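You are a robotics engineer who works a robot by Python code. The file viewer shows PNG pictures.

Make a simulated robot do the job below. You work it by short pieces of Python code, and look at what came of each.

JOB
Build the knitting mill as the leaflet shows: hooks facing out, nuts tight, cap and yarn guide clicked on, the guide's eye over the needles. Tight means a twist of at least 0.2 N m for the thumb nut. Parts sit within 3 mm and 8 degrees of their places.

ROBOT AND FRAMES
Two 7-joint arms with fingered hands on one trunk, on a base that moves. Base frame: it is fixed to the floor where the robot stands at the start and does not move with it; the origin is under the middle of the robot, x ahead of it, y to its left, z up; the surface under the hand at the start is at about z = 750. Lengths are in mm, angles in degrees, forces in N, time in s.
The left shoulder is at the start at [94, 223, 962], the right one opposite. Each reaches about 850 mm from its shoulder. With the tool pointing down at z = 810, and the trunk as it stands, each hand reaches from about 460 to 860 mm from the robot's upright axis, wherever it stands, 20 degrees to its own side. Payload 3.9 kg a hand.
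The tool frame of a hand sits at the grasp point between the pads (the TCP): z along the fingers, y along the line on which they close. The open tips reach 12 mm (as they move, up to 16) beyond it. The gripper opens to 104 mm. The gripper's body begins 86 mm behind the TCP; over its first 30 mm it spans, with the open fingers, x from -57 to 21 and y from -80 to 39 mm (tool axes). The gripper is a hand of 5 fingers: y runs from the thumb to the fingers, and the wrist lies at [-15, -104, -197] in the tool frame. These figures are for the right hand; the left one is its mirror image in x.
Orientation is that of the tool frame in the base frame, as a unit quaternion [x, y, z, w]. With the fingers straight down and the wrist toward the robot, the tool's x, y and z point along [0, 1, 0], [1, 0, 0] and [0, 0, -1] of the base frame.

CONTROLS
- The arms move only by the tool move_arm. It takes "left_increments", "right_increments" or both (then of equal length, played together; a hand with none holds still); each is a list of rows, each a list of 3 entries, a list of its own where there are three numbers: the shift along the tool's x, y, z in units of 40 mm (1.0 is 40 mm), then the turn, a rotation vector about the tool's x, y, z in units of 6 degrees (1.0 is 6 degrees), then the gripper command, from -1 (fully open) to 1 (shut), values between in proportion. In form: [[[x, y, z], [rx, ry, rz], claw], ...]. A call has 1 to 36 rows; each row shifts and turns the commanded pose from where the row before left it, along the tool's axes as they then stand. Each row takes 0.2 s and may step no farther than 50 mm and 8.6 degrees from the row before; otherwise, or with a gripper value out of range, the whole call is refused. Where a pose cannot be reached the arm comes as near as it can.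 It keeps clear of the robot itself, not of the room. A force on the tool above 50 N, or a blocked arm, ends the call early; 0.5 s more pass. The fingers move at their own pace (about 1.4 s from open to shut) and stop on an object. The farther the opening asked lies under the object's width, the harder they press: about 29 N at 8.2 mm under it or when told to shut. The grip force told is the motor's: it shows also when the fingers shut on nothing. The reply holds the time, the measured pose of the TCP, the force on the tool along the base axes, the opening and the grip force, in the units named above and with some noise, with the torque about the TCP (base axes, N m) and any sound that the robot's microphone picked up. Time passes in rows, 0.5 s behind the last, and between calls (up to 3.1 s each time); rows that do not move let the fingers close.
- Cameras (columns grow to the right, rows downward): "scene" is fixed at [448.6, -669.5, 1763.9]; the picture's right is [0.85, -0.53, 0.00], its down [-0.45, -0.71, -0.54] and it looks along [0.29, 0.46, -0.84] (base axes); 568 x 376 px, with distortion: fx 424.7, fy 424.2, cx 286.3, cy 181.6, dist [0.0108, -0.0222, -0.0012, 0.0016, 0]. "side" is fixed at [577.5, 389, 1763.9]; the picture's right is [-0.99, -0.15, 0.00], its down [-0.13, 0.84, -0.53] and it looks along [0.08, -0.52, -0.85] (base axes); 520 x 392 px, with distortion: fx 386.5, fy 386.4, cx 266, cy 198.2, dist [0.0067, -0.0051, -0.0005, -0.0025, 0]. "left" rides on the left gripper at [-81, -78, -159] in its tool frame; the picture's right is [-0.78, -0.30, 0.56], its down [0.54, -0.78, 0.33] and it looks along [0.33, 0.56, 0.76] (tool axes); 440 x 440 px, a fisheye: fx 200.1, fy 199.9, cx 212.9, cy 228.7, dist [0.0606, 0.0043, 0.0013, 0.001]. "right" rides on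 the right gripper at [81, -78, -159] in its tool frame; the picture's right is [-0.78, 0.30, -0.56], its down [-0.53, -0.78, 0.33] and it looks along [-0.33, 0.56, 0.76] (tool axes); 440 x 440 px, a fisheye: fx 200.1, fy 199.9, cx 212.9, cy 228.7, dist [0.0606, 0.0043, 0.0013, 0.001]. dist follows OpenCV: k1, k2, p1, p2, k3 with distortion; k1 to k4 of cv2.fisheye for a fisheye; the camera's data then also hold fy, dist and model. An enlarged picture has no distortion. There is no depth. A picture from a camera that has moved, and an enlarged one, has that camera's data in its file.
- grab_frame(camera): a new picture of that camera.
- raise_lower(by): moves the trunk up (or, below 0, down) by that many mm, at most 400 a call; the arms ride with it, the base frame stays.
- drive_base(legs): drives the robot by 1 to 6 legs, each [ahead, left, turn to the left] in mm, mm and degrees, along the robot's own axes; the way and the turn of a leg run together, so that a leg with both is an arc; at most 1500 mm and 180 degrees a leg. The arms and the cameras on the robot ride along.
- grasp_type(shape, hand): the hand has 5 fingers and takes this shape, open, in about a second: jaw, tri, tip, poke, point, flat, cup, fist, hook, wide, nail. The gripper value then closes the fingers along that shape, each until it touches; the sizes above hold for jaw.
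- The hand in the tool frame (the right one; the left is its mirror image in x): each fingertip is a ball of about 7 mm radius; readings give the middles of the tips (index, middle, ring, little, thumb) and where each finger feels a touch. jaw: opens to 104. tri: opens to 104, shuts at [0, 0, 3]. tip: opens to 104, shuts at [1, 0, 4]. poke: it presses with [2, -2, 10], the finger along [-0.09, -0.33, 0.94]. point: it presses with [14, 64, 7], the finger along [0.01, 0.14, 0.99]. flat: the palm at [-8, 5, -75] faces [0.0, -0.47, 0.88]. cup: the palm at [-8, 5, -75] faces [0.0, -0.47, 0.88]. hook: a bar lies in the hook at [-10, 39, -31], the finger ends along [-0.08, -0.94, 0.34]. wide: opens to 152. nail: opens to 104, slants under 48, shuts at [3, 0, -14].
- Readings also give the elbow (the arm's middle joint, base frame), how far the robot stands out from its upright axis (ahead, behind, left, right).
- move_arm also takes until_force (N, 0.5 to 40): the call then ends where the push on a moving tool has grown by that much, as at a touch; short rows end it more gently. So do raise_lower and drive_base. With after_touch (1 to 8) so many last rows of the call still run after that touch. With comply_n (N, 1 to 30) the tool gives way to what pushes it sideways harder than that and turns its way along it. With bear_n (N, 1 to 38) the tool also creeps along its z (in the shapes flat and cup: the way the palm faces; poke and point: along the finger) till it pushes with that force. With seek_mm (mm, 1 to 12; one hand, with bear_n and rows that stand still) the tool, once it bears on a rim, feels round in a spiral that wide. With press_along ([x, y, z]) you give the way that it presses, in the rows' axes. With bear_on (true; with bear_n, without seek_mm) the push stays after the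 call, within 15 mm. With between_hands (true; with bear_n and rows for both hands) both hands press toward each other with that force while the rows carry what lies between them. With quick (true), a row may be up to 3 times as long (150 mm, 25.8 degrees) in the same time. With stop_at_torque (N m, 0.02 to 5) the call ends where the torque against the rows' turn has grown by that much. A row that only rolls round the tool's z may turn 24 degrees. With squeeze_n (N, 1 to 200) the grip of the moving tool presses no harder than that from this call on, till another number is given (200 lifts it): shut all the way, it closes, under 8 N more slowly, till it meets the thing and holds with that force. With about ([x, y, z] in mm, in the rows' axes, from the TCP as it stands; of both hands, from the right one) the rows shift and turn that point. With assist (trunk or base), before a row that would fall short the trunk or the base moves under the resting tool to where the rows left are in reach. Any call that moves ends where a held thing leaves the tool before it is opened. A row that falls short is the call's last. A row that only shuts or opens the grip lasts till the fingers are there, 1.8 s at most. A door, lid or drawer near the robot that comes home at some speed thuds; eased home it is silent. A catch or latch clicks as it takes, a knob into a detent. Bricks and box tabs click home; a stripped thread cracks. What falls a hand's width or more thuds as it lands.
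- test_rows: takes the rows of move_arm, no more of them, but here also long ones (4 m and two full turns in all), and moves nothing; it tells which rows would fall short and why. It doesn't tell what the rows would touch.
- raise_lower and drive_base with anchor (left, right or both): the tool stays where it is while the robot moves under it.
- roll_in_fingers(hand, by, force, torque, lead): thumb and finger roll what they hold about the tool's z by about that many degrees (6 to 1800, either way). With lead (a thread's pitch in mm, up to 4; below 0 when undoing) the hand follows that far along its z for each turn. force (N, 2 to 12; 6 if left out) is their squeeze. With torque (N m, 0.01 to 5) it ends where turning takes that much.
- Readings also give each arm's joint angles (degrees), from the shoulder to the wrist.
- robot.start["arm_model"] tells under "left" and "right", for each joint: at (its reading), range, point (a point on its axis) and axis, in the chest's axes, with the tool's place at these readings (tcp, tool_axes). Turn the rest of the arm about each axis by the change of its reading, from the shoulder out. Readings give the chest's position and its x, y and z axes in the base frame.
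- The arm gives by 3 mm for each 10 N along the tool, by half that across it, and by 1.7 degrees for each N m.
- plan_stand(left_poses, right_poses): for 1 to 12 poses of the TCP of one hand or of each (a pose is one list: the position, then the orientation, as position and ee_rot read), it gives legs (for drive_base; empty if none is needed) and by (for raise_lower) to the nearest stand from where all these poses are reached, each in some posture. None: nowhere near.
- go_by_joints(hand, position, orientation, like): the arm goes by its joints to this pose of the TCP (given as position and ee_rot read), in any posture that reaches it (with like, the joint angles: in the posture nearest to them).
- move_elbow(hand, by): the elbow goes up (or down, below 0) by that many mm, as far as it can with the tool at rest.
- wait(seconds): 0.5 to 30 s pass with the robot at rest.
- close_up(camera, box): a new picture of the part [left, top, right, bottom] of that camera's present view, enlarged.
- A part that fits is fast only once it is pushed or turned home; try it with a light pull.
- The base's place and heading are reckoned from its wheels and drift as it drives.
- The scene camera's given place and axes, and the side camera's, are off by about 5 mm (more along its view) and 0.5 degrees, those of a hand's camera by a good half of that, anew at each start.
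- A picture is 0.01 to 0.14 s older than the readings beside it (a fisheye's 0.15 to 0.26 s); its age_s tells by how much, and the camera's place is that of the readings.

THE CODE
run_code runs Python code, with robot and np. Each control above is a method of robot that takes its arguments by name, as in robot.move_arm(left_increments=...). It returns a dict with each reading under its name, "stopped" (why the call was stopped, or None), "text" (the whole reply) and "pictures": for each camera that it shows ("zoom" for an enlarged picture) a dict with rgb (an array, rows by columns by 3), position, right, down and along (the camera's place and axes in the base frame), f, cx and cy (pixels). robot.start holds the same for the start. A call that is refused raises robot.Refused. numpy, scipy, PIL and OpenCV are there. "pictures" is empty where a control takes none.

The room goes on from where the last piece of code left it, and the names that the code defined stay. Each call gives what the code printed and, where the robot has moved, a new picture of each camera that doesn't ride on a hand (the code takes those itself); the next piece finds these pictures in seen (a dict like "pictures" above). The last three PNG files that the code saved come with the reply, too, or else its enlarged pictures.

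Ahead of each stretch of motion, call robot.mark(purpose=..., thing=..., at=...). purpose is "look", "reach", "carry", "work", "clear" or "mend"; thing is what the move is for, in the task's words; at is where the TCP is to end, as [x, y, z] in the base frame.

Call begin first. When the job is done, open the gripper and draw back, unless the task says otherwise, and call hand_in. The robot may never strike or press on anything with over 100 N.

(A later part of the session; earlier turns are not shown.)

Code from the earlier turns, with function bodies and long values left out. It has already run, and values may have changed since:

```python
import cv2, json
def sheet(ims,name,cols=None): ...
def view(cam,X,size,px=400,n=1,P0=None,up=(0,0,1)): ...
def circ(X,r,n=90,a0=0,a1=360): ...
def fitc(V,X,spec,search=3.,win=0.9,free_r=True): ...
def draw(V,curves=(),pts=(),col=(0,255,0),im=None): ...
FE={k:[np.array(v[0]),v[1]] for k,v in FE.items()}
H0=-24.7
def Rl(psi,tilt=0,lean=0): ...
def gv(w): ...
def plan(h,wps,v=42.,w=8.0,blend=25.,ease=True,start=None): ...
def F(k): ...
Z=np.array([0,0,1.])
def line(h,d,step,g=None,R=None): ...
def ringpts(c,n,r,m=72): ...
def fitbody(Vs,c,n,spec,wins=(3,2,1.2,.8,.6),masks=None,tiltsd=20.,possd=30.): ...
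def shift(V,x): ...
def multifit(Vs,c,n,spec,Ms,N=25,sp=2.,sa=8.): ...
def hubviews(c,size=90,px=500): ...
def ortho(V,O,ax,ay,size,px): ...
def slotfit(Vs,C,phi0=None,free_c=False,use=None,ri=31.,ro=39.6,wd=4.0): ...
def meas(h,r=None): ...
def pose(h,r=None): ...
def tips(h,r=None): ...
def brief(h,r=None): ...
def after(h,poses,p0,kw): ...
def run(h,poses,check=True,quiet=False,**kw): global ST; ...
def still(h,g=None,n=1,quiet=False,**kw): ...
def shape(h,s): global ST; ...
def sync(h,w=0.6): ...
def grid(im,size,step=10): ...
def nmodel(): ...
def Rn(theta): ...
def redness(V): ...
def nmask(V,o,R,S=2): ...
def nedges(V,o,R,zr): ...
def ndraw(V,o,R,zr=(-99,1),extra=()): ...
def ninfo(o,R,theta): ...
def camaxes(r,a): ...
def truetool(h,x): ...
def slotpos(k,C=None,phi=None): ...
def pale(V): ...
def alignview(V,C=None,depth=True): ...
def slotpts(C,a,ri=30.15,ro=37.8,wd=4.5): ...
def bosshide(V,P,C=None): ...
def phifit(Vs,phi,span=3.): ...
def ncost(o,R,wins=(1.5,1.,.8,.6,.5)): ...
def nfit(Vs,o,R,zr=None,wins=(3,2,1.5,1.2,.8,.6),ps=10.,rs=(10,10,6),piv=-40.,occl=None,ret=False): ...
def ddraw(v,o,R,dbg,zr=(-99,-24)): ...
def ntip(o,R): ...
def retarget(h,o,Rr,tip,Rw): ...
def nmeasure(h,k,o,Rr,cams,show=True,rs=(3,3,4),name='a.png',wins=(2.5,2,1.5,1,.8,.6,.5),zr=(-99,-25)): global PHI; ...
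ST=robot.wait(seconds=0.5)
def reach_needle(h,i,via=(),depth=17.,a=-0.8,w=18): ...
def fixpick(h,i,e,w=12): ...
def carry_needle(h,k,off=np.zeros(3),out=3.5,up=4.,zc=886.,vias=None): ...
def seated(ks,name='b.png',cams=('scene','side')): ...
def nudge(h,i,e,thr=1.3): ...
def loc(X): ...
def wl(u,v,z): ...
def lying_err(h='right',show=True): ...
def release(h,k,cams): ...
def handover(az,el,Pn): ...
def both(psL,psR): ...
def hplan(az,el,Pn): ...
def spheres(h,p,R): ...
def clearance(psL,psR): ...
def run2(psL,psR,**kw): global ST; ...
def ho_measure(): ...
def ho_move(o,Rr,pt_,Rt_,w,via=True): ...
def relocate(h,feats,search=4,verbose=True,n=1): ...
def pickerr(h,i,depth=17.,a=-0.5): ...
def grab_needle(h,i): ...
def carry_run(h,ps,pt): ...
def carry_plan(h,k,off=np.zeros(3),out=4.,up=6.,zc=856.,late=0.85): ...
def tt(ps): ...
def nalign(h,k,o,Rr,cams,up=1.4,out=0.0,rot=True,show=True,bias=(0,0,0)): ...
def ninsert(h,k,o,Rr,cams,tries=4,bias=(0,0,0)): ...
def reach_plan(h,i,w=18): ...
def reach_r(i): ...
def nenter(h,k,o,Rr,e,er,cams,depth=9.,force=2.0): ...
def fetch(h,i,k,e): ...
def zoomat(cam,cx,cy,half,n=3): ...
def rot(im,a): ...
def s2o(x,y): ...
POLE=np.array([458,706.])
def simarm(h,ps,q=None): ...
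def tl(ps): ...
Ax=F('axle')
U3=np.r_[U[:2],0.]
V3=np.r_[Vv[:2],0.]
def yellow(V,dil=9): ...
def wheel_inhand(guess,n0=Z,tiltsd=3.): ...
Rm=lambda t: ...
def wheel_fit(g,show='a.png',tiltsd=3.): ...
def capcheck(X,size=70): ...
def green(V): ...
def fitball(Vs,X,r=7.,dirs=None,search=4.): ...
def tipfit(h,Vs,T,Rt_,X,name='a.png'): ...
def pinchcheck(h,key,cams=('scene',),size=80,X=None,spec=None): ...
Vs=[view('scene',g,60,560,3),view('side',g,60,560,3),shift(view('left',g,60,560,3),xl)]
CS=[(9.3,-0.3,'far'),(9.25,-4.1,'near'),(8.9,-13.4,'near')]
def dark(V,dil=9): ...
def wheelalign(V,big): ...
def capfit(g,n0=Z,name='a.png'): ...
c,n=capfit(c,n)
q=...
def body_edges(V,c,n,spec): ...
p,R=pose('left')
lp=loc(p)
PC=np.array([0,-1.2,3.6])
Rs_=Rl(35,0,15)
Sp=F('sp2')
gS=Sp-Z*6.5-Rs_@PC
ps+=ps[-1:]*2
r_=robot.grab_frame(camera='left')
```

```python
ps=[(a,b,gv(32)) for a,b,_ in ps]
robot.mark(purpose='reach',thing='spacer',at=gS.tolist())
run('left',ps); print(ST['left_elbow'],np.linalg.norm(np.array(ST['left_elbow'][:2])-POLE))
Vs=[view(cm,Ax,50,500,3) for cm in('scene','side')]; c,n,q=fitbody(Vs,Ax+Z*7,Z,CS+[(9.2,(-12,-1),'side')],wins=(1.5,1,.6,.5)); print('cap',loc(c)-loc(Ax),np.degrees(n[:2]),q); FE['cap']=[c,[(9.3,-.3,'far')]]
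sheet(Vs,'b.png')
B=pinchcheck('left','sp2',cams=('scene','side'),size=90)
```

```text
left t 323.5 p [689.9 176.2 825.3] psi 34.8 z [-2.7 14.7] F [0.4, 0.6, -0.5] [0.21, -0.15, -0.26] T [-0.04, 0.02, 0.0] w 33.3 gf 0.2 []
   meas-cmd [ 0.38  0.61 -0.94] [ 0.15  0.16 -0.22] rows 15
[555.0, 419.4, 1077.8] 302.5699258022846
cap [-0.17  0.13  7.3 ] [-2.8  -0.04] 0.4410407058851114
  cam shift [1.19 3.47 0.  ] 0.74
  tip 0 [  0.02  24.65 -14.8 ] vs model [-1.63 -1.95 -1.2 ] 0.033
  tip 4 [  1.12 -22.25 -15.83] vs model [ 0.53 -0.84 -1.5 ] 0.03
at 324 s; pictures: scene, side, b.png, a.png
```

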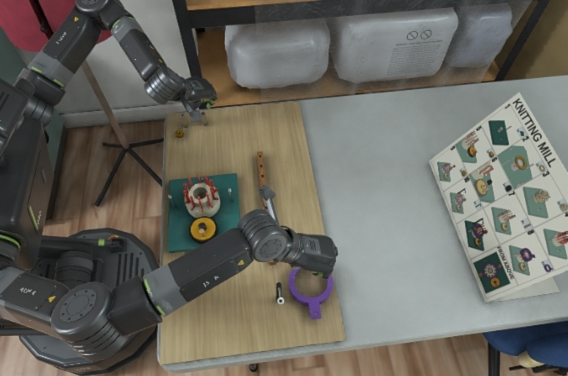

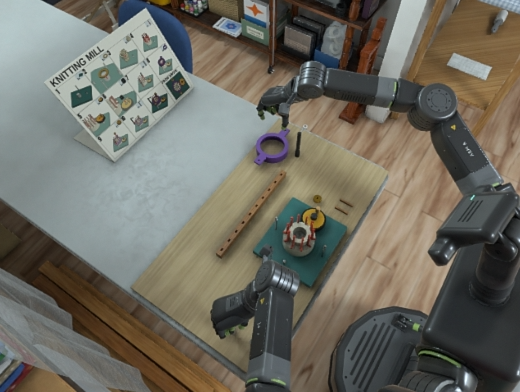

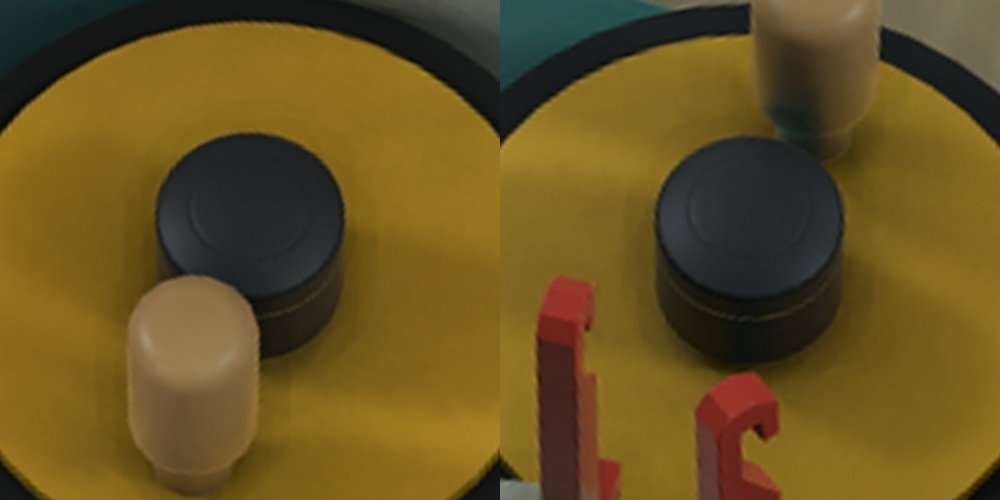

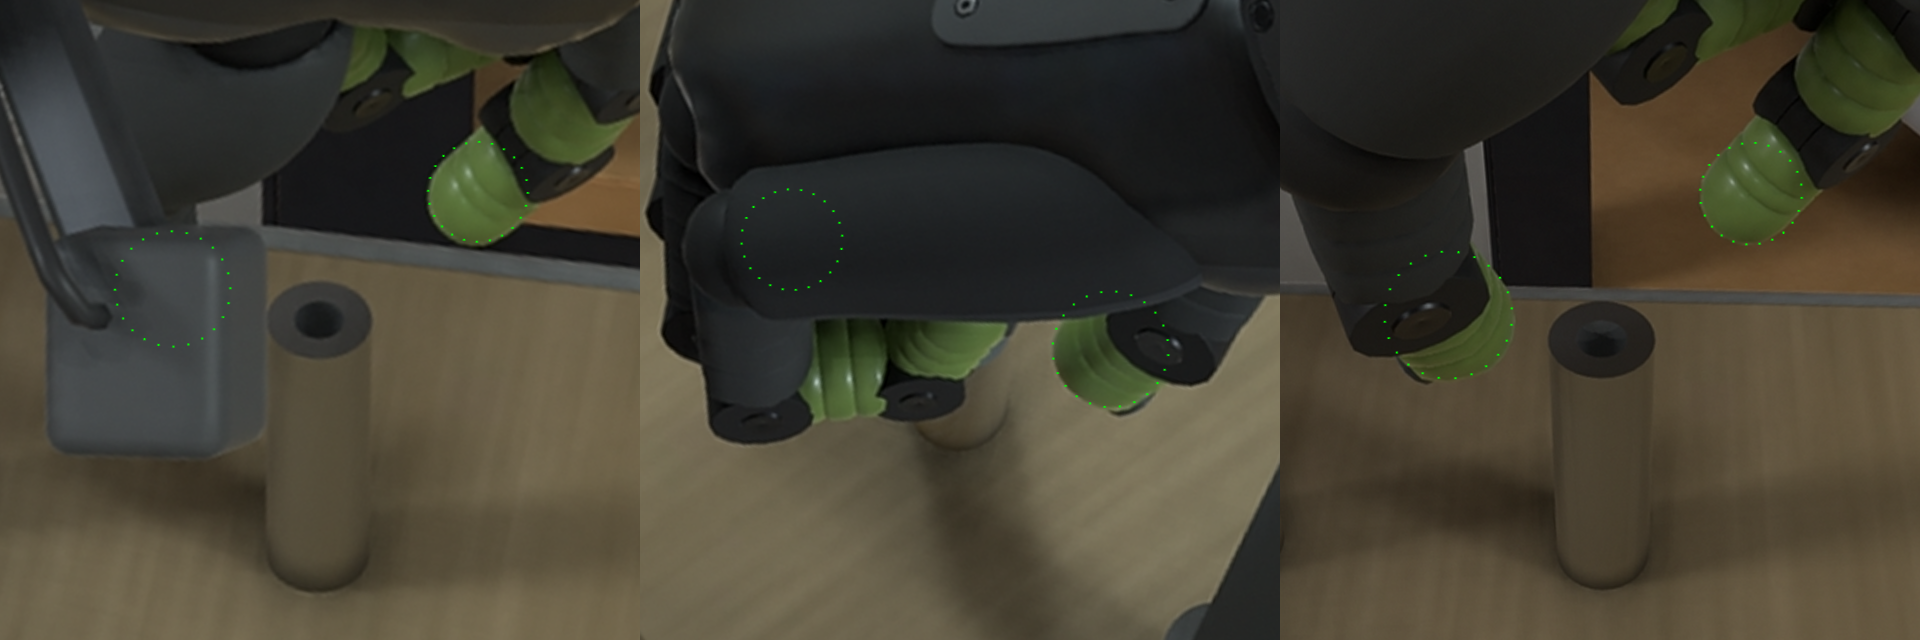

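```python
p,R=pose('left'); Rz=Rl(35); d=Rz@np.array([-.5,-1.2,21.8])
ps=[(p+d*[.8,.8,.45],R,gv(30)),(p+d*[1,1,.85],R,gv(27))]+[(p+d,R,gv(25))]*3
run('left',ps)
v=view('scene',Sp,60,520,2); Xf,sp,q=fitc(v,Sp,FE['sp2'][1],search=3,free_r=False); print(Xf-Sp,q)
B=pinchcheck('left','sp2',cams=('scene','side'),size=80)
```

```text
left t 324.8 p [689.1 172.9 804.1] psi 34.8 z [-2.7 14.7] F [0.5, -0.4, 0.1] [-0.03, 0.11, 0.14] T [0.0, -0.02, -0.01] w 23.2 gf 0.0 []
   meas-cmd [ 0.67 -1.98 -0.34] [ 0.15  0.16 -0.22] rows 5
[0.11 0.01 0.  ] 0.7108456712035014
  cam shift [0.91 0.47 0.  ] 0.7
  tip 0 [-2.97 18.05  6.92] vs model [-1.09  0.34 -1.85] 0.033
  tip 4 [ -2.27 -18.     6.52] vs model [0.21 2.3  0.16] 0.033
at 325 s; pictures: scene, side, a.png
```

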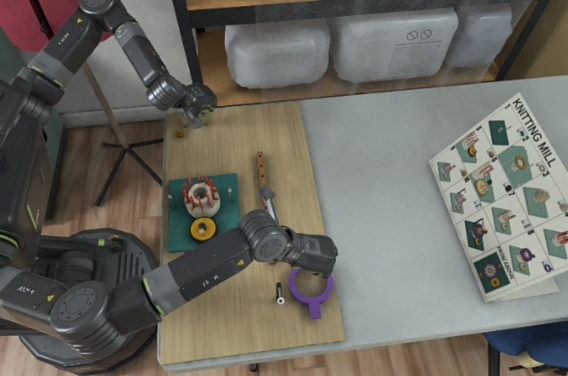

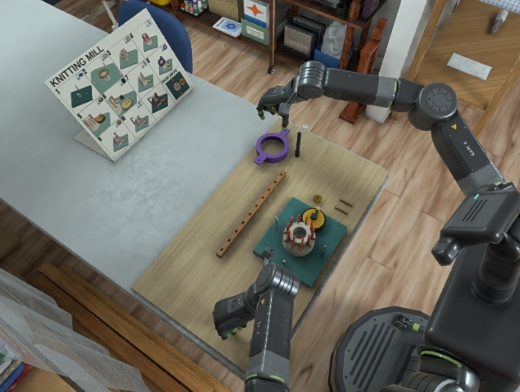

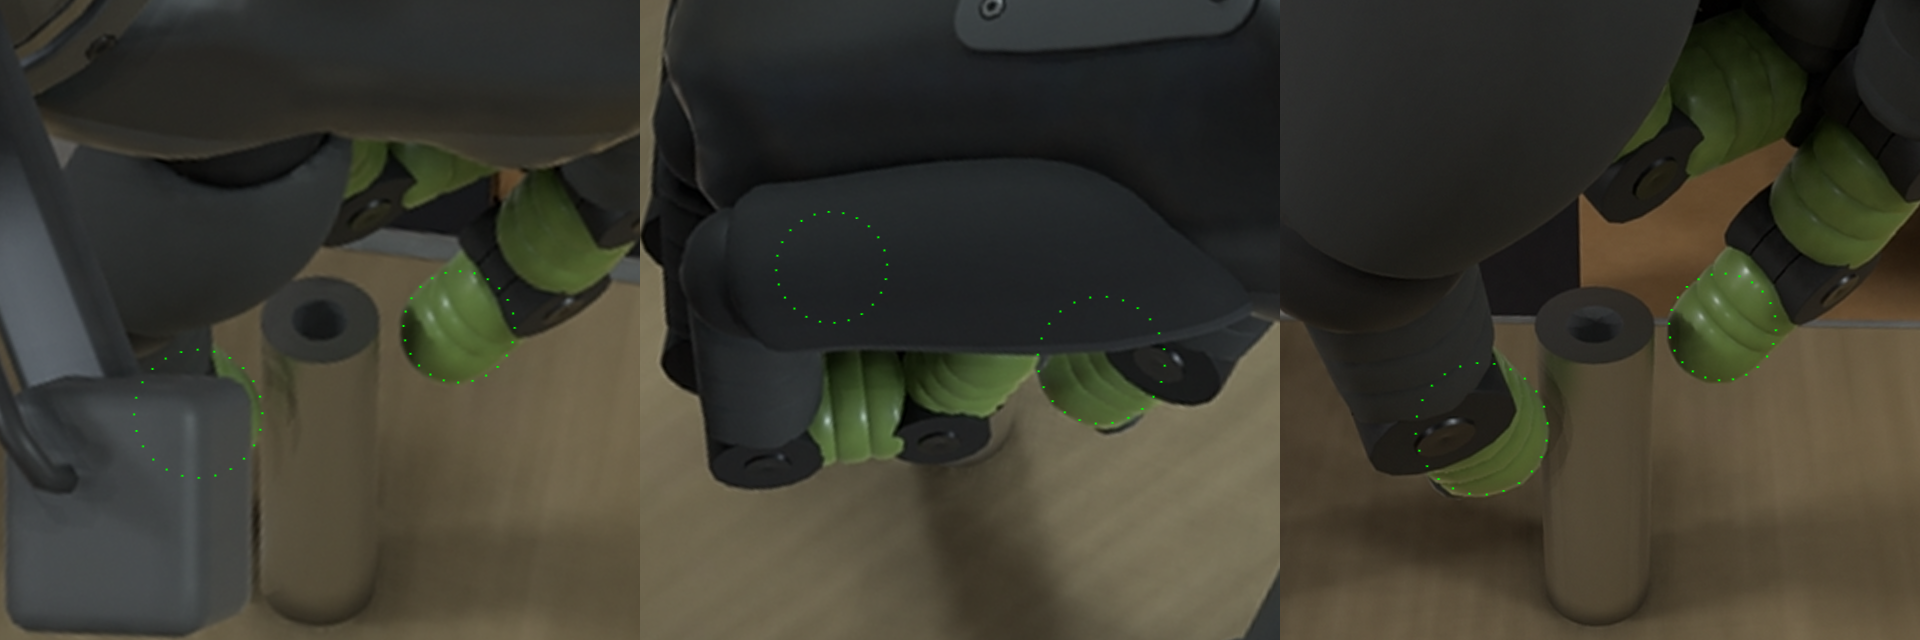

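```python
p,R=pose('left'); d=Rz@np.array([2.4,0,0])
run('left',[(p+d,R,gv(25))]*3,check=False)
B=pinchcheck('left','sp2',cams=('scene','side'),size=80)
ex=np.mean([(Rz.T@(b-Sp))[0] for b in B]); print(ex)
if abs(ex)<1.0:
    still('left',1.0,1,squeeze_n=6)
    if not ST['stopped']: still('left',1.0,2)
    print(ST['left_fingertips'])
    sheet([view(cm,Sp-Z*20,80,560,2) for cm in('scene','side','left')],'b.png')
```

```text
left t 325.7 p [688.  177.6 804.4] psi 34.8 z [-2.7 14.7] F [-0.3, 0.2, -0.5] [0.09, 0.15, -0.14] T [0.0, -0.01, -0.02] w 23.5 gf 0.1 []
   meas-cmd [ 0.    0.36 -0.04] [ 0.15  0.16 -0.22] rows 3
  cam shift [1.4  0.12 0.  ] 0.72
  tip 0 [ 0.69 18.32  7.33] vs model [ 0.83 -0.09  0.01] 0.034
  tip 4 [  0.91 -21.91   6.83] vs model [0.09 0.69 0.73] 0.027
0.8037996911280912
left t 327.1 p [688.1 177.8 804. ] psi 34.8 z [-2.7 14.7] F [-0.4, 0.4, -0.2] [0.07, 0.01, 0.17] T [-0.01, -0.03, 0.01] w 10.8 gf 6.1 ['left_touch: [[-1.4, 7.5, 3.9], -, -, -, [-0.4, -7.1, 2.1]]']
   meas-cmd [ 0.1   0.56 -0.44] [ 0.15  0.16 -0.22] rows 1
left t 327.8 p [688.2 177.8 804. ] psi 34.8 z [-2.7 14.7] F [0.3, 0.4, 1.1] [-0.04, -0.24, -0.02] T [-0.01, 0.01, -0.01] w 10.9 gf 5.7 ['left_touch: [[0.4, 6.7, 4.5], -, -, -, [-1.5, -7.0, 1.8]]']
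   meas-cmd [ 0.2   0.56 -0.44] [ 0.15  0.16 -0.22] rows 2
[[-0.8, 11.7, 4.2], [8.4, -3.3, -58.0], [24.6, -5.9, -64.1], [36.6, -5.4, -70.6], [-0.6, -12.8, 3.2]]
at 328 s; pictures: scene, side, a.png, b.png
```

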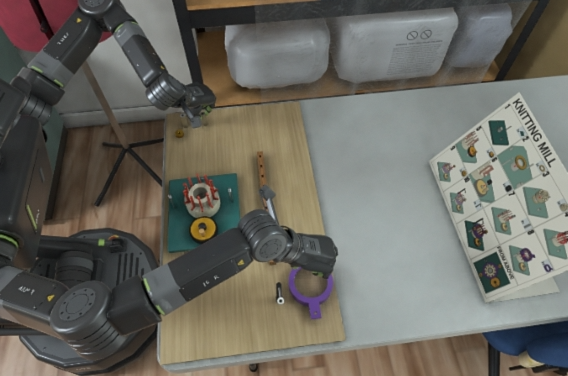

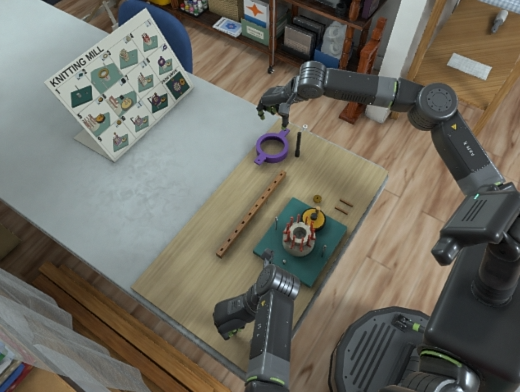

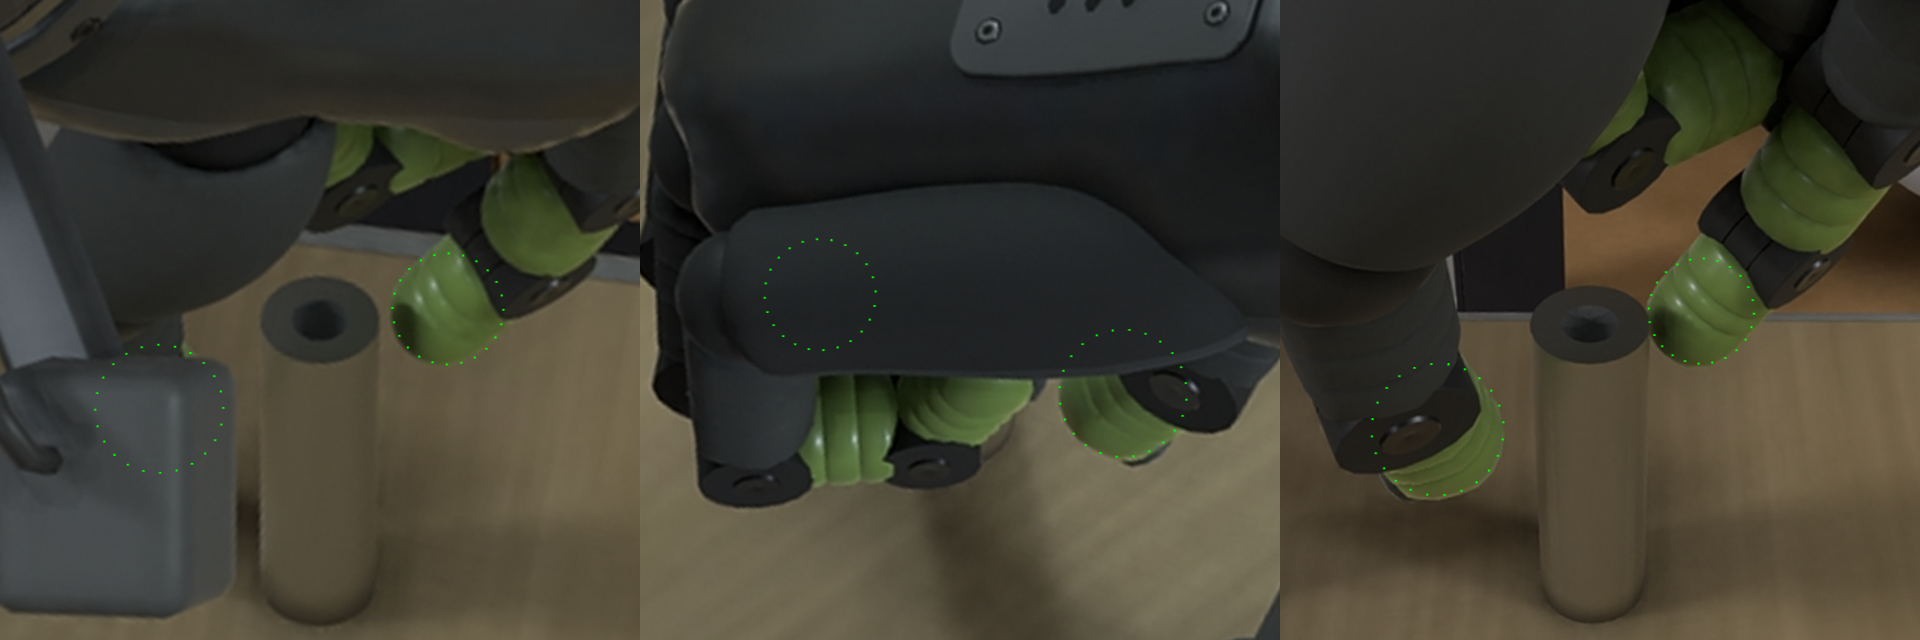

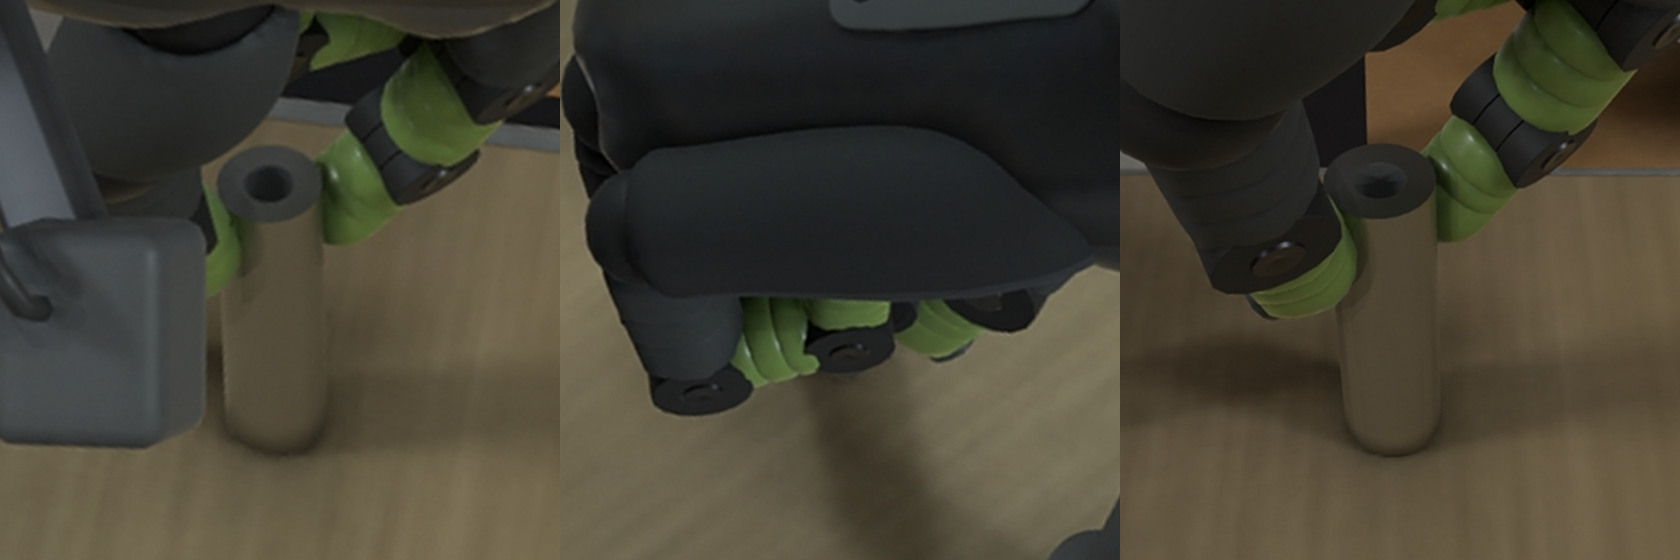

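```python
SS=[(7.4,0,'all'),(3.5,0,'all'),(7.35,(-47,-2),'side'),(7.2,-49.8,'near')]
def sp_inhand(guess):
    V=view('left',guess-Z*22,84,640,2); pt_,Rt_=truetool('left',np.zeros(6)); best=None
    for d in [(a,b,0) for a in(-4,-2,0,2) for b in(-4,-2,0,2)]:
        o_=fitbody([V],guess+np.array(d),Z,SS,wins=(2,1.2,.8,.6,.5),tiltsd=3,possd=4)
        if best is None or o_[2]>best[2]: best=o_
    c,n,q=best; sheet([draw(V,[body_edges(V,c,n,SS)[0][::2]])],'c.png'); print('  in hand',Rt_.T@(c-pt_),'tilt',np.degrees(n[:2]),round(q,2))
    return Rt_.T@(c-pt_),Rt_.T@n
ctc,nt=sp_inhand(Sp)
def sp_carry(stud,psi,mid,up=5.):
    p,R=pose('left'); lp=loc(p); S=F(stud); R1=Rl(psi,0,15); psi0=np.degrees(np.arctan2(R[1,1],R[0,1]))-H0
    Rm=lambda t:Rl(psi0+(psi-psi0)*t,0,15)
    ct=np.array([-.6,-.6,3.5])+R.T@(Z*7); pt=S+Z*(50+up)-R1@ct+np.array([0.3,0.3,0]); lt=loc(pt)
    ps=line('left',[0,0,14],7)
    wp=[(wl(*m[:3]),Rm(m[3]),None) for m in mid]+[(pt+Z*9,Rm(.97),None),(pt,R1,None)]
    ps+=plan('left',wp,v=36,w=8.2,blend=20,start=ps[-1][:2]); ps+=ps[-1:]*2
    print([tuple(loc(q_[0]).round().tolist()) for q_ in ps]); d=[round(np.linalg.norm(el[:2]-POLE)) for q,e,el in simarm('left',ps)]; print(d); assert min(d)>255
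    print('clear',clearance(ps,[(*pose('right'),0)]*len(ps)).min())
    return ps,pt
ps,pt=sp_carry('stud1',-90,[(530,265,850,.05),(560,170,900,.3),(582,60,908,.75)])
robot.mark(purpose='carry',thing='spacer',at=(pt-Z*72).tolist())
run('left',ps); print(ST['left_elbow'],ST['left_fingertips'])
S=F('stud1')
xl,_=relocate('left',['wheel','cylon','cap','ring','nutR'],search=4)
pt_,Rt_=truetool('left',xl); g=pt_+Rt_@ctc; n=Rt_@nt; print(loc(g-n*50)-loc(S),np.degrees([n@U3,n@V3]))
Vs=[view('scene',S+Z*18,100,640,2),view('side',S+Z*18,100,640,2),shift(view('left',S+Z*18,100,640,2),xl)]
sheet([draw(v,[body_edges(v,g,n,SS)[0][::3],circ(S-Z,3,12)]) for v in Vs],'a.png')
```

```text
in hand [-1.32 -3.11 -7.45] tilt [-1.57  0.31] 0.55
[(520.0, 295.0, 811.0), (520.0, 295.0, 818.0), (525.0, 279.0, 835.0), (533.0, 255.0, 856.0), (541.0, 231.0, 868.0), (548.0, 208.0, 880.0), (556.0, 183.0, 893.0), (561.0, 163.0, 900.0), (564.0, 148.0, 902.0), (568.0, 132.0, 903.0), (571.0, 117.0, 904.0), (574.0, 101.0, 905.0), (577.0, 86.0, 906.0), (580.0, 71.0, 907.0), (582.0, 54.0, 908.0), (583.0, 37.0, 907.0), (584.0, 21.0, 907.0), (585.0, 3.0, 906.0), (585.0, -0.0, 897.0), (585.0, -0.0, 897.0), (585.0, -0.0, 897.0)]
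[307, 305, 314, 325, 334, 342, 351, 356, 357, 359, 362, 366, 372, 380, 390, 403, 417, 434, 439, 439, 439]
clear 132.0
left t 332.9 p [ 623.  -117.7  897.4] psi -89.9 z [13.7 -6.1] F [-0.1, -0.6, 0.7] [-0.17, 0.4, -0.57] T [0.02, -0.01, 0.02] w 8.6 gf 5.6 ['left_touch: [[-1.4, 6.8, 3.9], -, -, -, [-1.1, -6.4, 2.7]]']
   meas-cmd [-1.33  0.07  0.55] [ 0.05 -0.18  0.15] rows 21
[593.3, 290.7, 1039.6] [[-0.8, 11.7, 4.2], [7.9, -2.7, -58.8], [25.1, -3.5, -65.8], [36.7, -4.7, -71.0], [-0.6, -12.8, 3.2]]
reloc ['wheel', 'cylon', 'cap'] [ 0.37  0.36  0.97 -0.19 -0.02  0.07] at TCP [0.57 0.02 1.41] res 0.4 cam in tool [ -80.97  -75.35 -159.33] [0.34 0.55 0.76]
[-1.99 -0.25  8.9 ] [0.55 1.44]
at 333 s; pictures: scene, side, c.png, a.png
```

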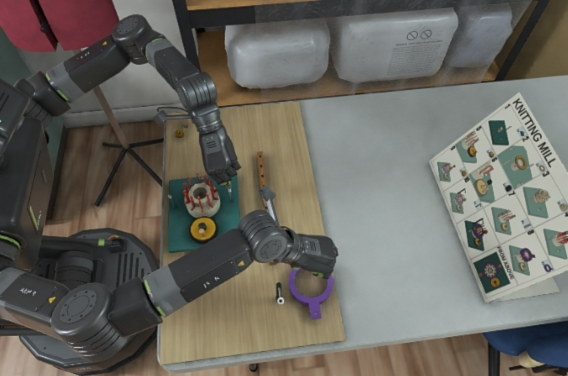

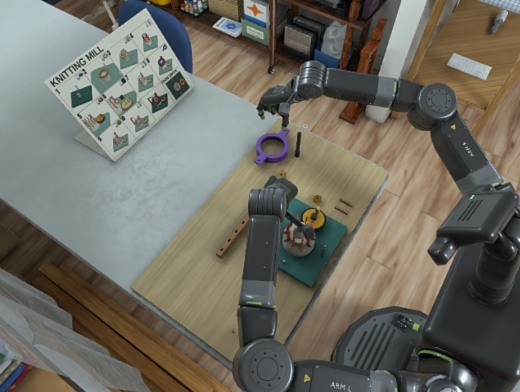

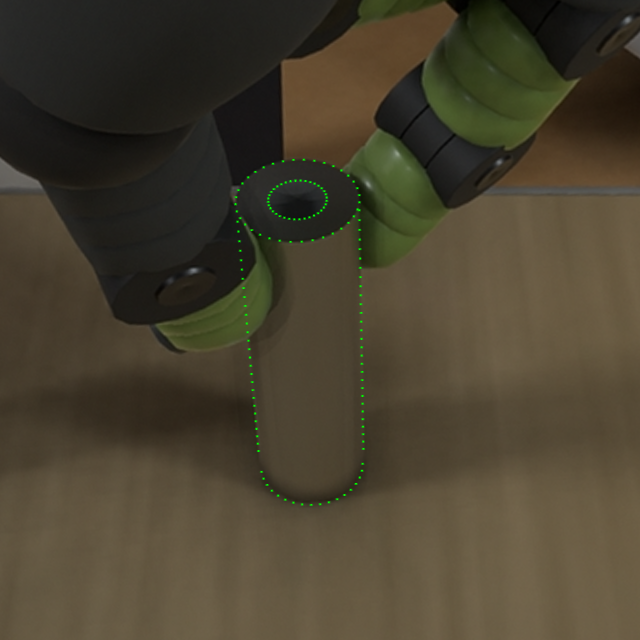

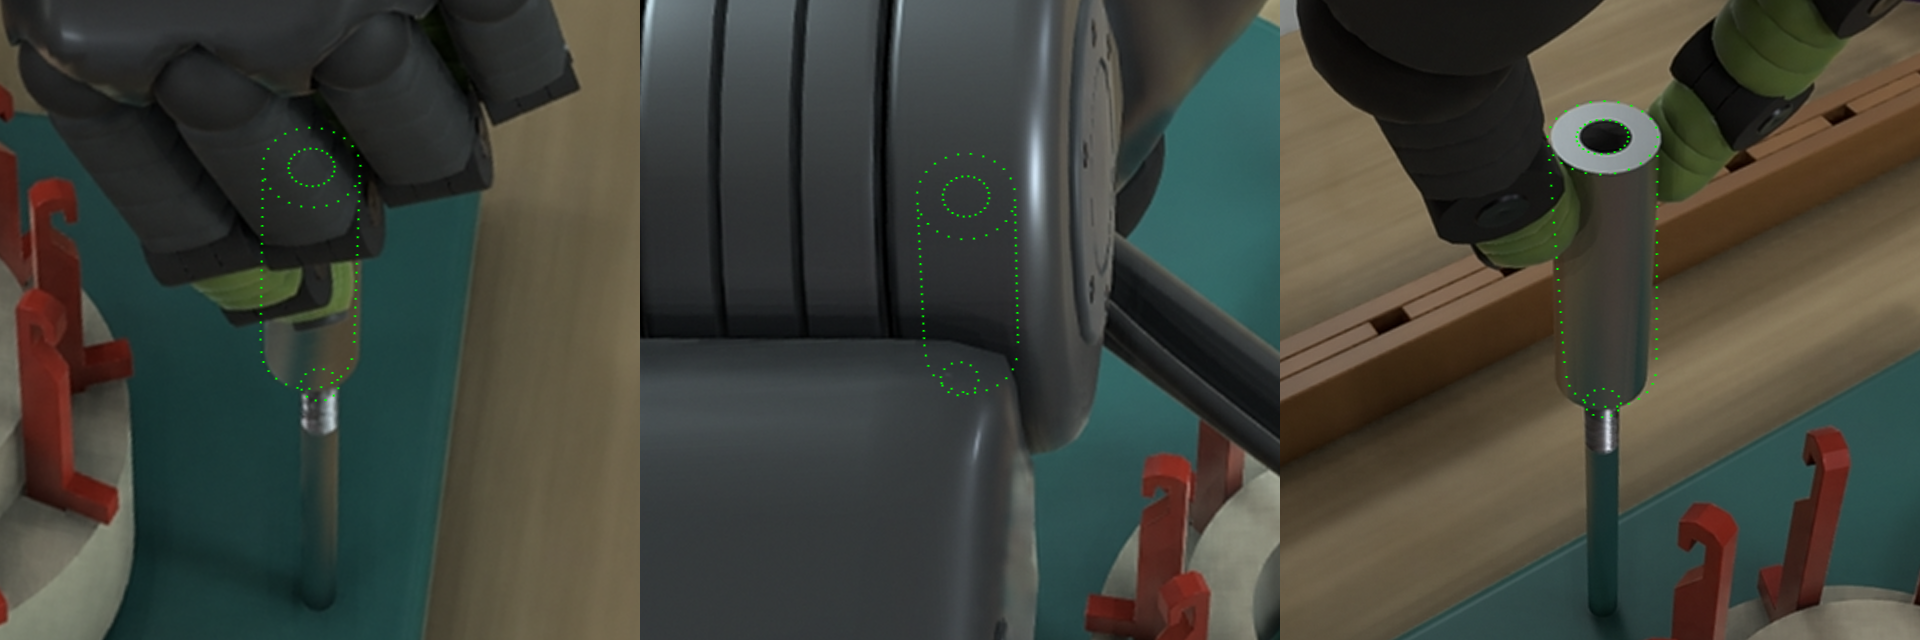

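```python
STS=[(2.75,(-60,-6),'side'),(2.7,-67.3,'near')]
def sp_fit(stud,g,n,cams=('scene','left'),name='a.png',zvis=None):
    S=F(stud); Vs=[]
    for cm in cams:
        v=view(cm,(S-Z*67+g)/2,125,900,3)
        if cm in('left','right'):
            xl,_=relocate(cm,['wheel','cylon','cap','ring','nutR'],search=4,verbose=False); v=shift(v,xl)
        top=min(-6,(g-n*50-S)[2]-12)
        c_,n_,q=fitbody([v],S,Z,[(2.75,(-62,top),'side'),(2.7,-67.3,'near')],wins=(2,1.2,.8,.5,.4),tiltsd=.001,possd=1.); d=c_-S
        if cm in('scene','side'): a=v['along']; e=np.cross(a,Z); e/=np.linalg.norm(e); d=e*(d@e)
        v=dict(v); v['position']=v['position']-d; Vs.append(v); print('  align',cm,d,round(q,2))
    best=None; rng=np.random.default_rng(1)
    Ms=[cv2.dilate((green(v)>.09).astype(np.uint8),np.ones((5,5),np.uint8))==0 for v in Vs]
    for i in range(14):
        dn=rng.normal(0,.02,3)*(i>0); dn[2]=0
        o_=fitbody(Vs,g+rng.normal(0,.7,3)*(i>0),n+dn,SS,wins=(1.5,1,.8,.6,.5,.4),tiltsd=5,possd=5,masks=Ms)
        if best is None or o_[2]>best[2]: best=o_
    c,n,q=best; b=c-n*50; print('  bottom-stud',loc(b)-loc(S),'tilt',np.degrees([n@U3,n@V3]),round(q,2))
    sheet([draw(v,[body_edges(v,c,n,SS)[0][::2],circ(S-Z,2.75,12),circ(S-Z*67.3,2.75,12)])[60:840,280:620] for v in Vs],name); return c,n
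c,n=sp_fit('stud1',g,n)
```

```text
align scene [-0.02  0.01 -0.  ] 0.27
  align left [0.02 0.05 0.05] 0.52
  bottom-stud [-1.14  1.    7.98] tilt [ 0.23 -1.14] 0.36
at 333 s; pictures: a.png
```

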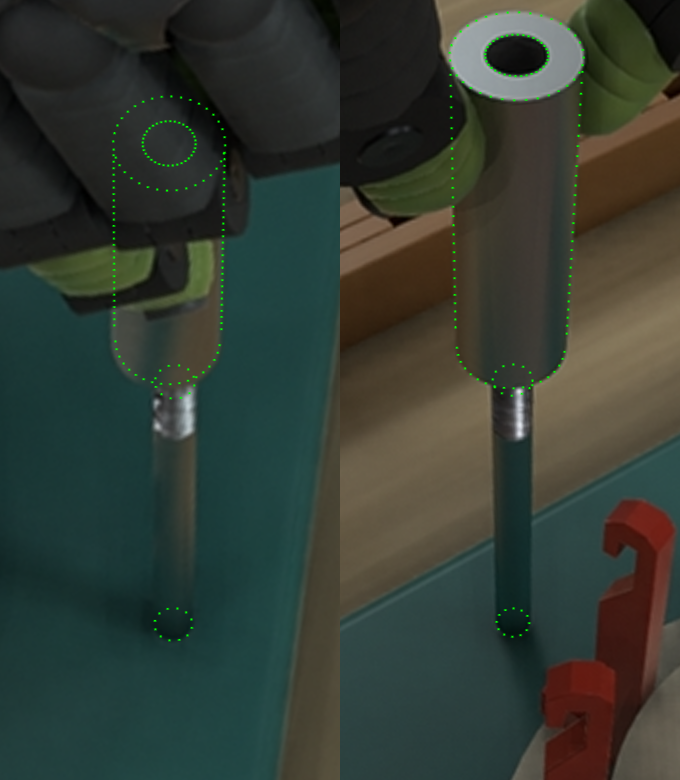

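```python
SS=[(7.4,0,'all'),(3.5,0,'all'),(7.45,(-47,-2),'side'),(7.4,-50,'near')]
p,R=pose('left'); d=U3*1.4-V3*1.15-Z*5.3
run('left',[(p+d*[.8,.8,.6],R,1.)]+[(p+d,R,1.)]*3,check=False)
c,n=sp_fit('stud1',c+d,n)
```

```text
left t 333.8 p [ 625.6 -119.8  891.9] psi -89.9 z [13.7 -6.1] F [0.1, 0.9, -0.3] [-0.21, 0.1, -0.04] T [0.02, 0.01, 0.03] w 8.6 gf 6.3 ['left_touch: [[-1.1, 6.8, 4.0], -, -, -, [-1.0, -6.4, 3.6]]']
   meas-cmd [ 0.48 -0.4   0.35] [ 0.05 -0.18  0.15] rows 4
  align scene [-0.09  0.03 -0.  ] 0.35
  align left [-0.07  0.08  0.01] 0.49
  bottom-stud [0.62 0.56 1.4 ] tilt [ 0.22 -1.16] 0.39
at 334 s; pictures: scene, side, a.png
```

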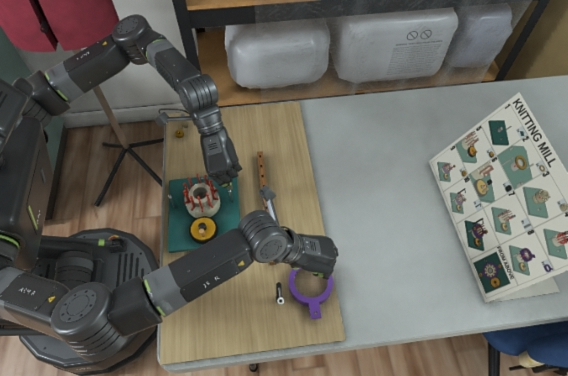

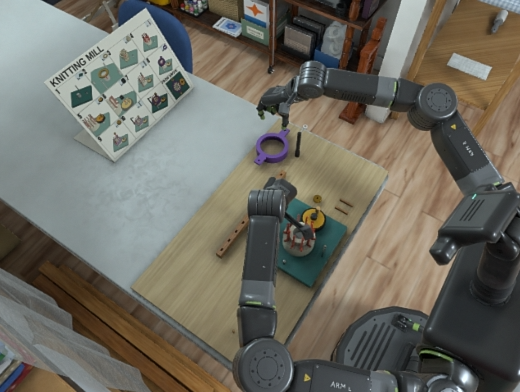

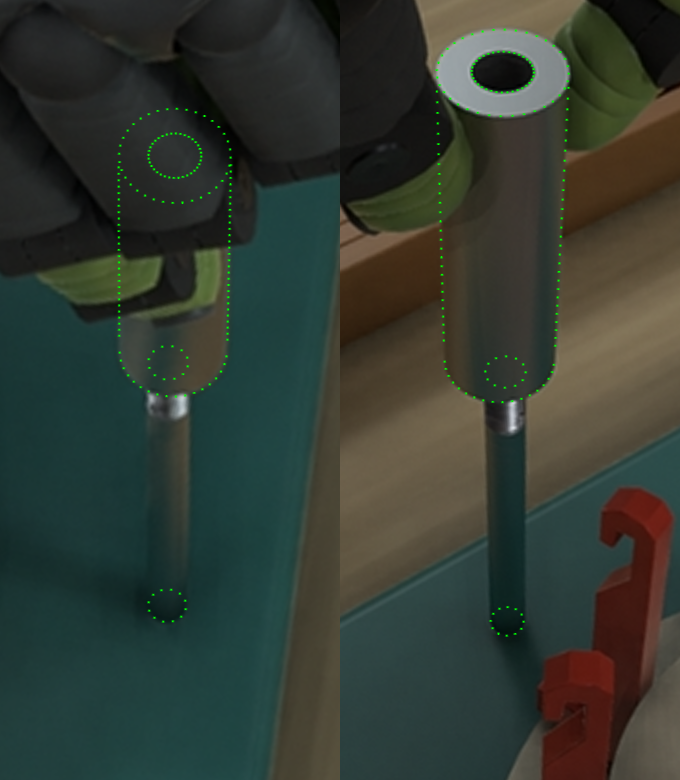

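```python
def sp_down(stud,c,n,force=2.2):
    S=F(stud); p,R=pose('left'); b=c-n*50; lat=-(b-S)*[.9,.9,0]; lat2=-(c-S)*[.9,.9,0]; h=(b-S)[2]; D=h+67.3
    ds=list(np.arange(1,h+3,1.2))+list(np.arange(h+6,D-3,5))+[D-1.5,D,D+1]
    ps=[(p+lat+(lat2-lat)*np.clip((d-h-3)/35,0,1)-Z*d,R,1.) for d in ds]
    run('left',ps,until_force=force); dz=(pose('left')[0]-p)[2]; print('dz',dz,'of',-D); return c+pose('left')[0]-p
g=sp_down('stud1',c,n)
sheet([view(cm,F('stud1')-Z*30,100,560,2) for cm in('scene','side','left')],'a.png')
```

```text
left t 337.9 p [ 624.2 -119.   821.2] psi -89.9 z [13.7 -6.1] F [-0.2, 0.5, -0.9]  T [0.0, 0.01, -0.01] w 8.6 gf 5.7 ['left_touch: [[-1.1, 7.3, 4.2], -, -, -, [-1.4, -7.1, 2.4]]']
   meas-cmd [-0.43 -0.27 -0.65] [ 0.05 -0.18  0.15] rows 18
dz -69.70082017241418 of -68.70082017241423
at 338 s; pictures: scene, side, a.png
```

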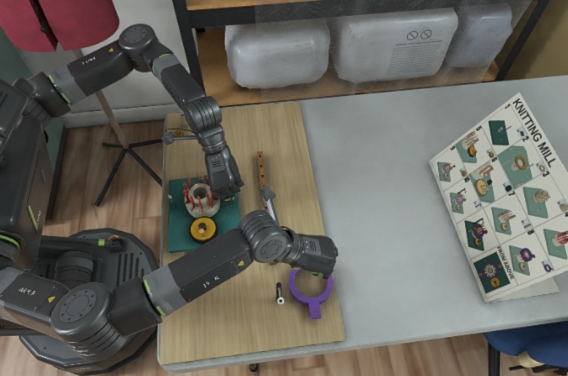

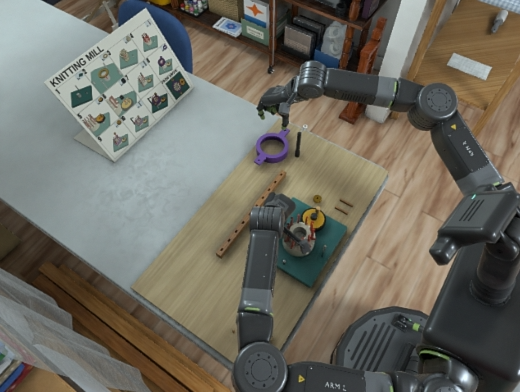

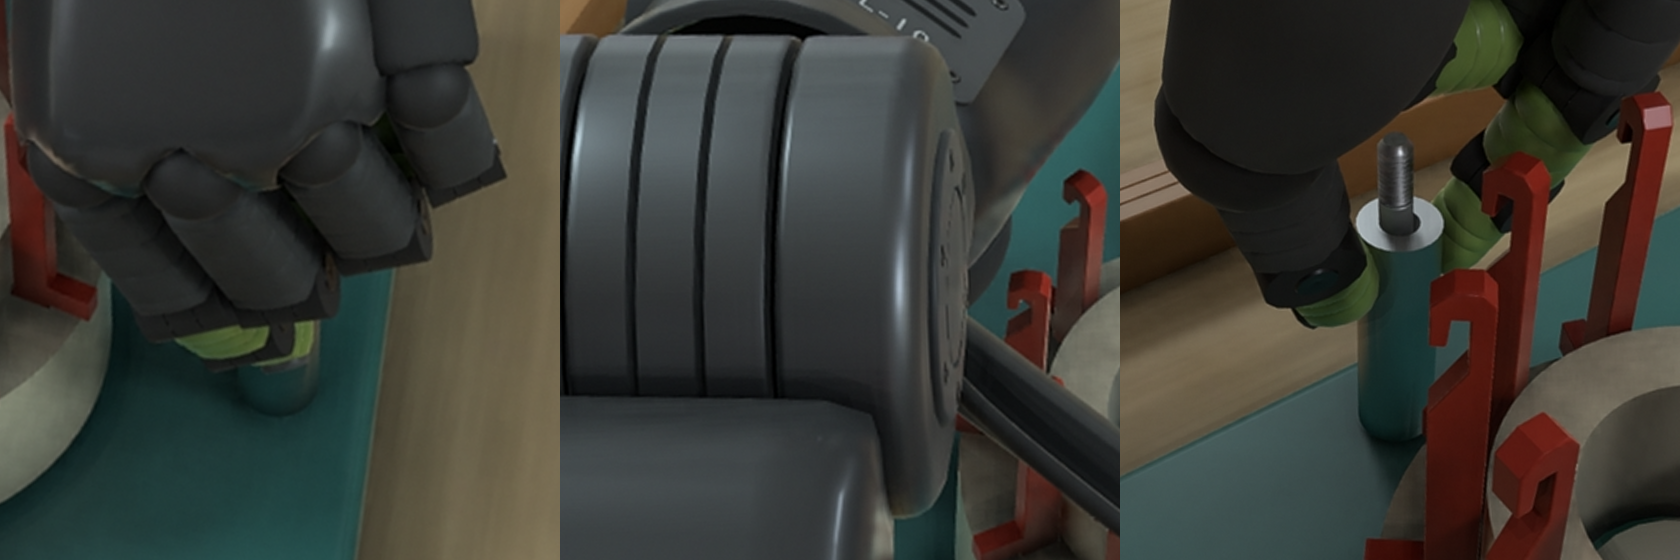

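```python
p,R=pose('left'); lp=loc(p); robot.mark(purpose='clear',thing='spacer',at=(p+Z*60).tolist())
still('left',gv(25),1); assert ST['left_gripper_width']>20 and ST['left_finger_force']<1.5
Sp=F('sp1'); Rs_=Rl(35,0,15); gS=Sp-Z*6.5-Rs_@PC
ps=[(p+Z*12,R,gv(25))]
ps+=plan('left',[(wl(lp[0],lp[1],880),None,None),(wl(lp[0]-3,40,900),Rl(-65,0,15),gv(30)),(wl(540,140,895),Rl(-5,0,15),None),(wl(490,235,865),Rl(30,0,15),None),(gS+Z*30-V3*8,Rs_,gv(32)),(gS+Z*8,Rs_,None)],v=42,w=8.2,blend=20,start=ps[0][:2]); ps+=ps[-1:]*2
print([tuple(loc(q_[0]).round().tolist()) for q_ in ps]); d=[round(np.linalg.norm(el[:2]-POLE)) for q,e,el in simarm('left',ps)]; print(d); assert min(d)>255
robot.mark(purpose='reach',thing='spacer',at=gS.tolist())
run('left',ps); print(ST['left_elbow'],np.linalg.norm(np.array(ST['left_elbow'][:2])-POLE))
Vs=[view(cm,F('stud1')-Z*35,90,500,3) for cm in('scene','side')]; c,n,q=fitbody(Vs,F('stud1')-Z*17,Z,[SS[0]]+SS[2:],wins=(1.5,1,.6,.5)); print('spacer',loc(c)-loc(F('stud1')),c[2],np.degrees(n[:2]),q)
sheet(Vs,'b.png')
B=pinchcheck('left','sp1',cams=('scene','side'),size=90)
```

```text
left t 339.7 p [ 624.  -119.3  821.1] psi -89.9 z [13.7 -6.1] F [-0.3, -0.9, 0.7] [-0.03, 0.06, 0.02] T [0.0, 0.03, 0.03] w 23.0 gf 0.1 []
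   meas-cmd [-0.63 -0.57 -0.75] [ 0.05 -0.18  0.15] rows 1
[(586.0, -1.0, 834.0), (586.0, -1.0, 864.0), (585.0, 8.0, 884.0), (584.0, 20.0, 890.0), (583.0, 33.0, 897.0), (580.0, 46.0, 900.0), (575.0, 59.0, 899.0), (569.0, 73.0, 898.0), (563.0, 86.0, 898.0), (558.0, 99.0, 897.0), (552.0, 112.0, 896.0), (546.0, 125.0, 896.0), (541.0, 138.0, 895.0), (530.0, 159.0, 889.0), (519.0, 180.0, 882.0), (507.0, 202.0, 875.0), (496.0, 223.0, 869.0), (482.0, 249.0, 857.0), (465.0, 281.0, 839.0), (462.0, 294.0, 815.0), (462.0, 294.0, 815.0), (462.0, 294.0, 815.0)]
[438, 439, 430, 417, 406, 396, 387, 380, 376, 373, 371, 371, 371, 364, 356, 347, 338, 319, 288, 279, 279, 279]
left t 345.2 p [633.3 201.  815.3] psi 35.1 z [-2.9 14.5] F [-0.1, -0.6, -0.7] [0.17, 0.01, 0.24] T [-0.01, -0.01, 0.02] w 28.5 gf 0.1 []
   meas-cmd [-2.02  0.34  0.05] [-0.09  0.18  0.11] rows 22
[544.2, 442.1, 1082.2] 277.62141488004846
spacer [  0.13  -0.46 -17.18] 828.1375301638059 [ 0.02 -0.02] 0.6405958202174777
  cam shift [0.44 1.54 0.  ] 0.73
  tip 0 [ 1.26 22.92 -1.84] vs model [0.21 2.4  1.85] 0.034
  tip 4 [ -0.09 -24.55  -4.83] vs model [0.85 0.32 0.31] 0.034
at 345 s; pictures: scene, side, b.png, a.png
```

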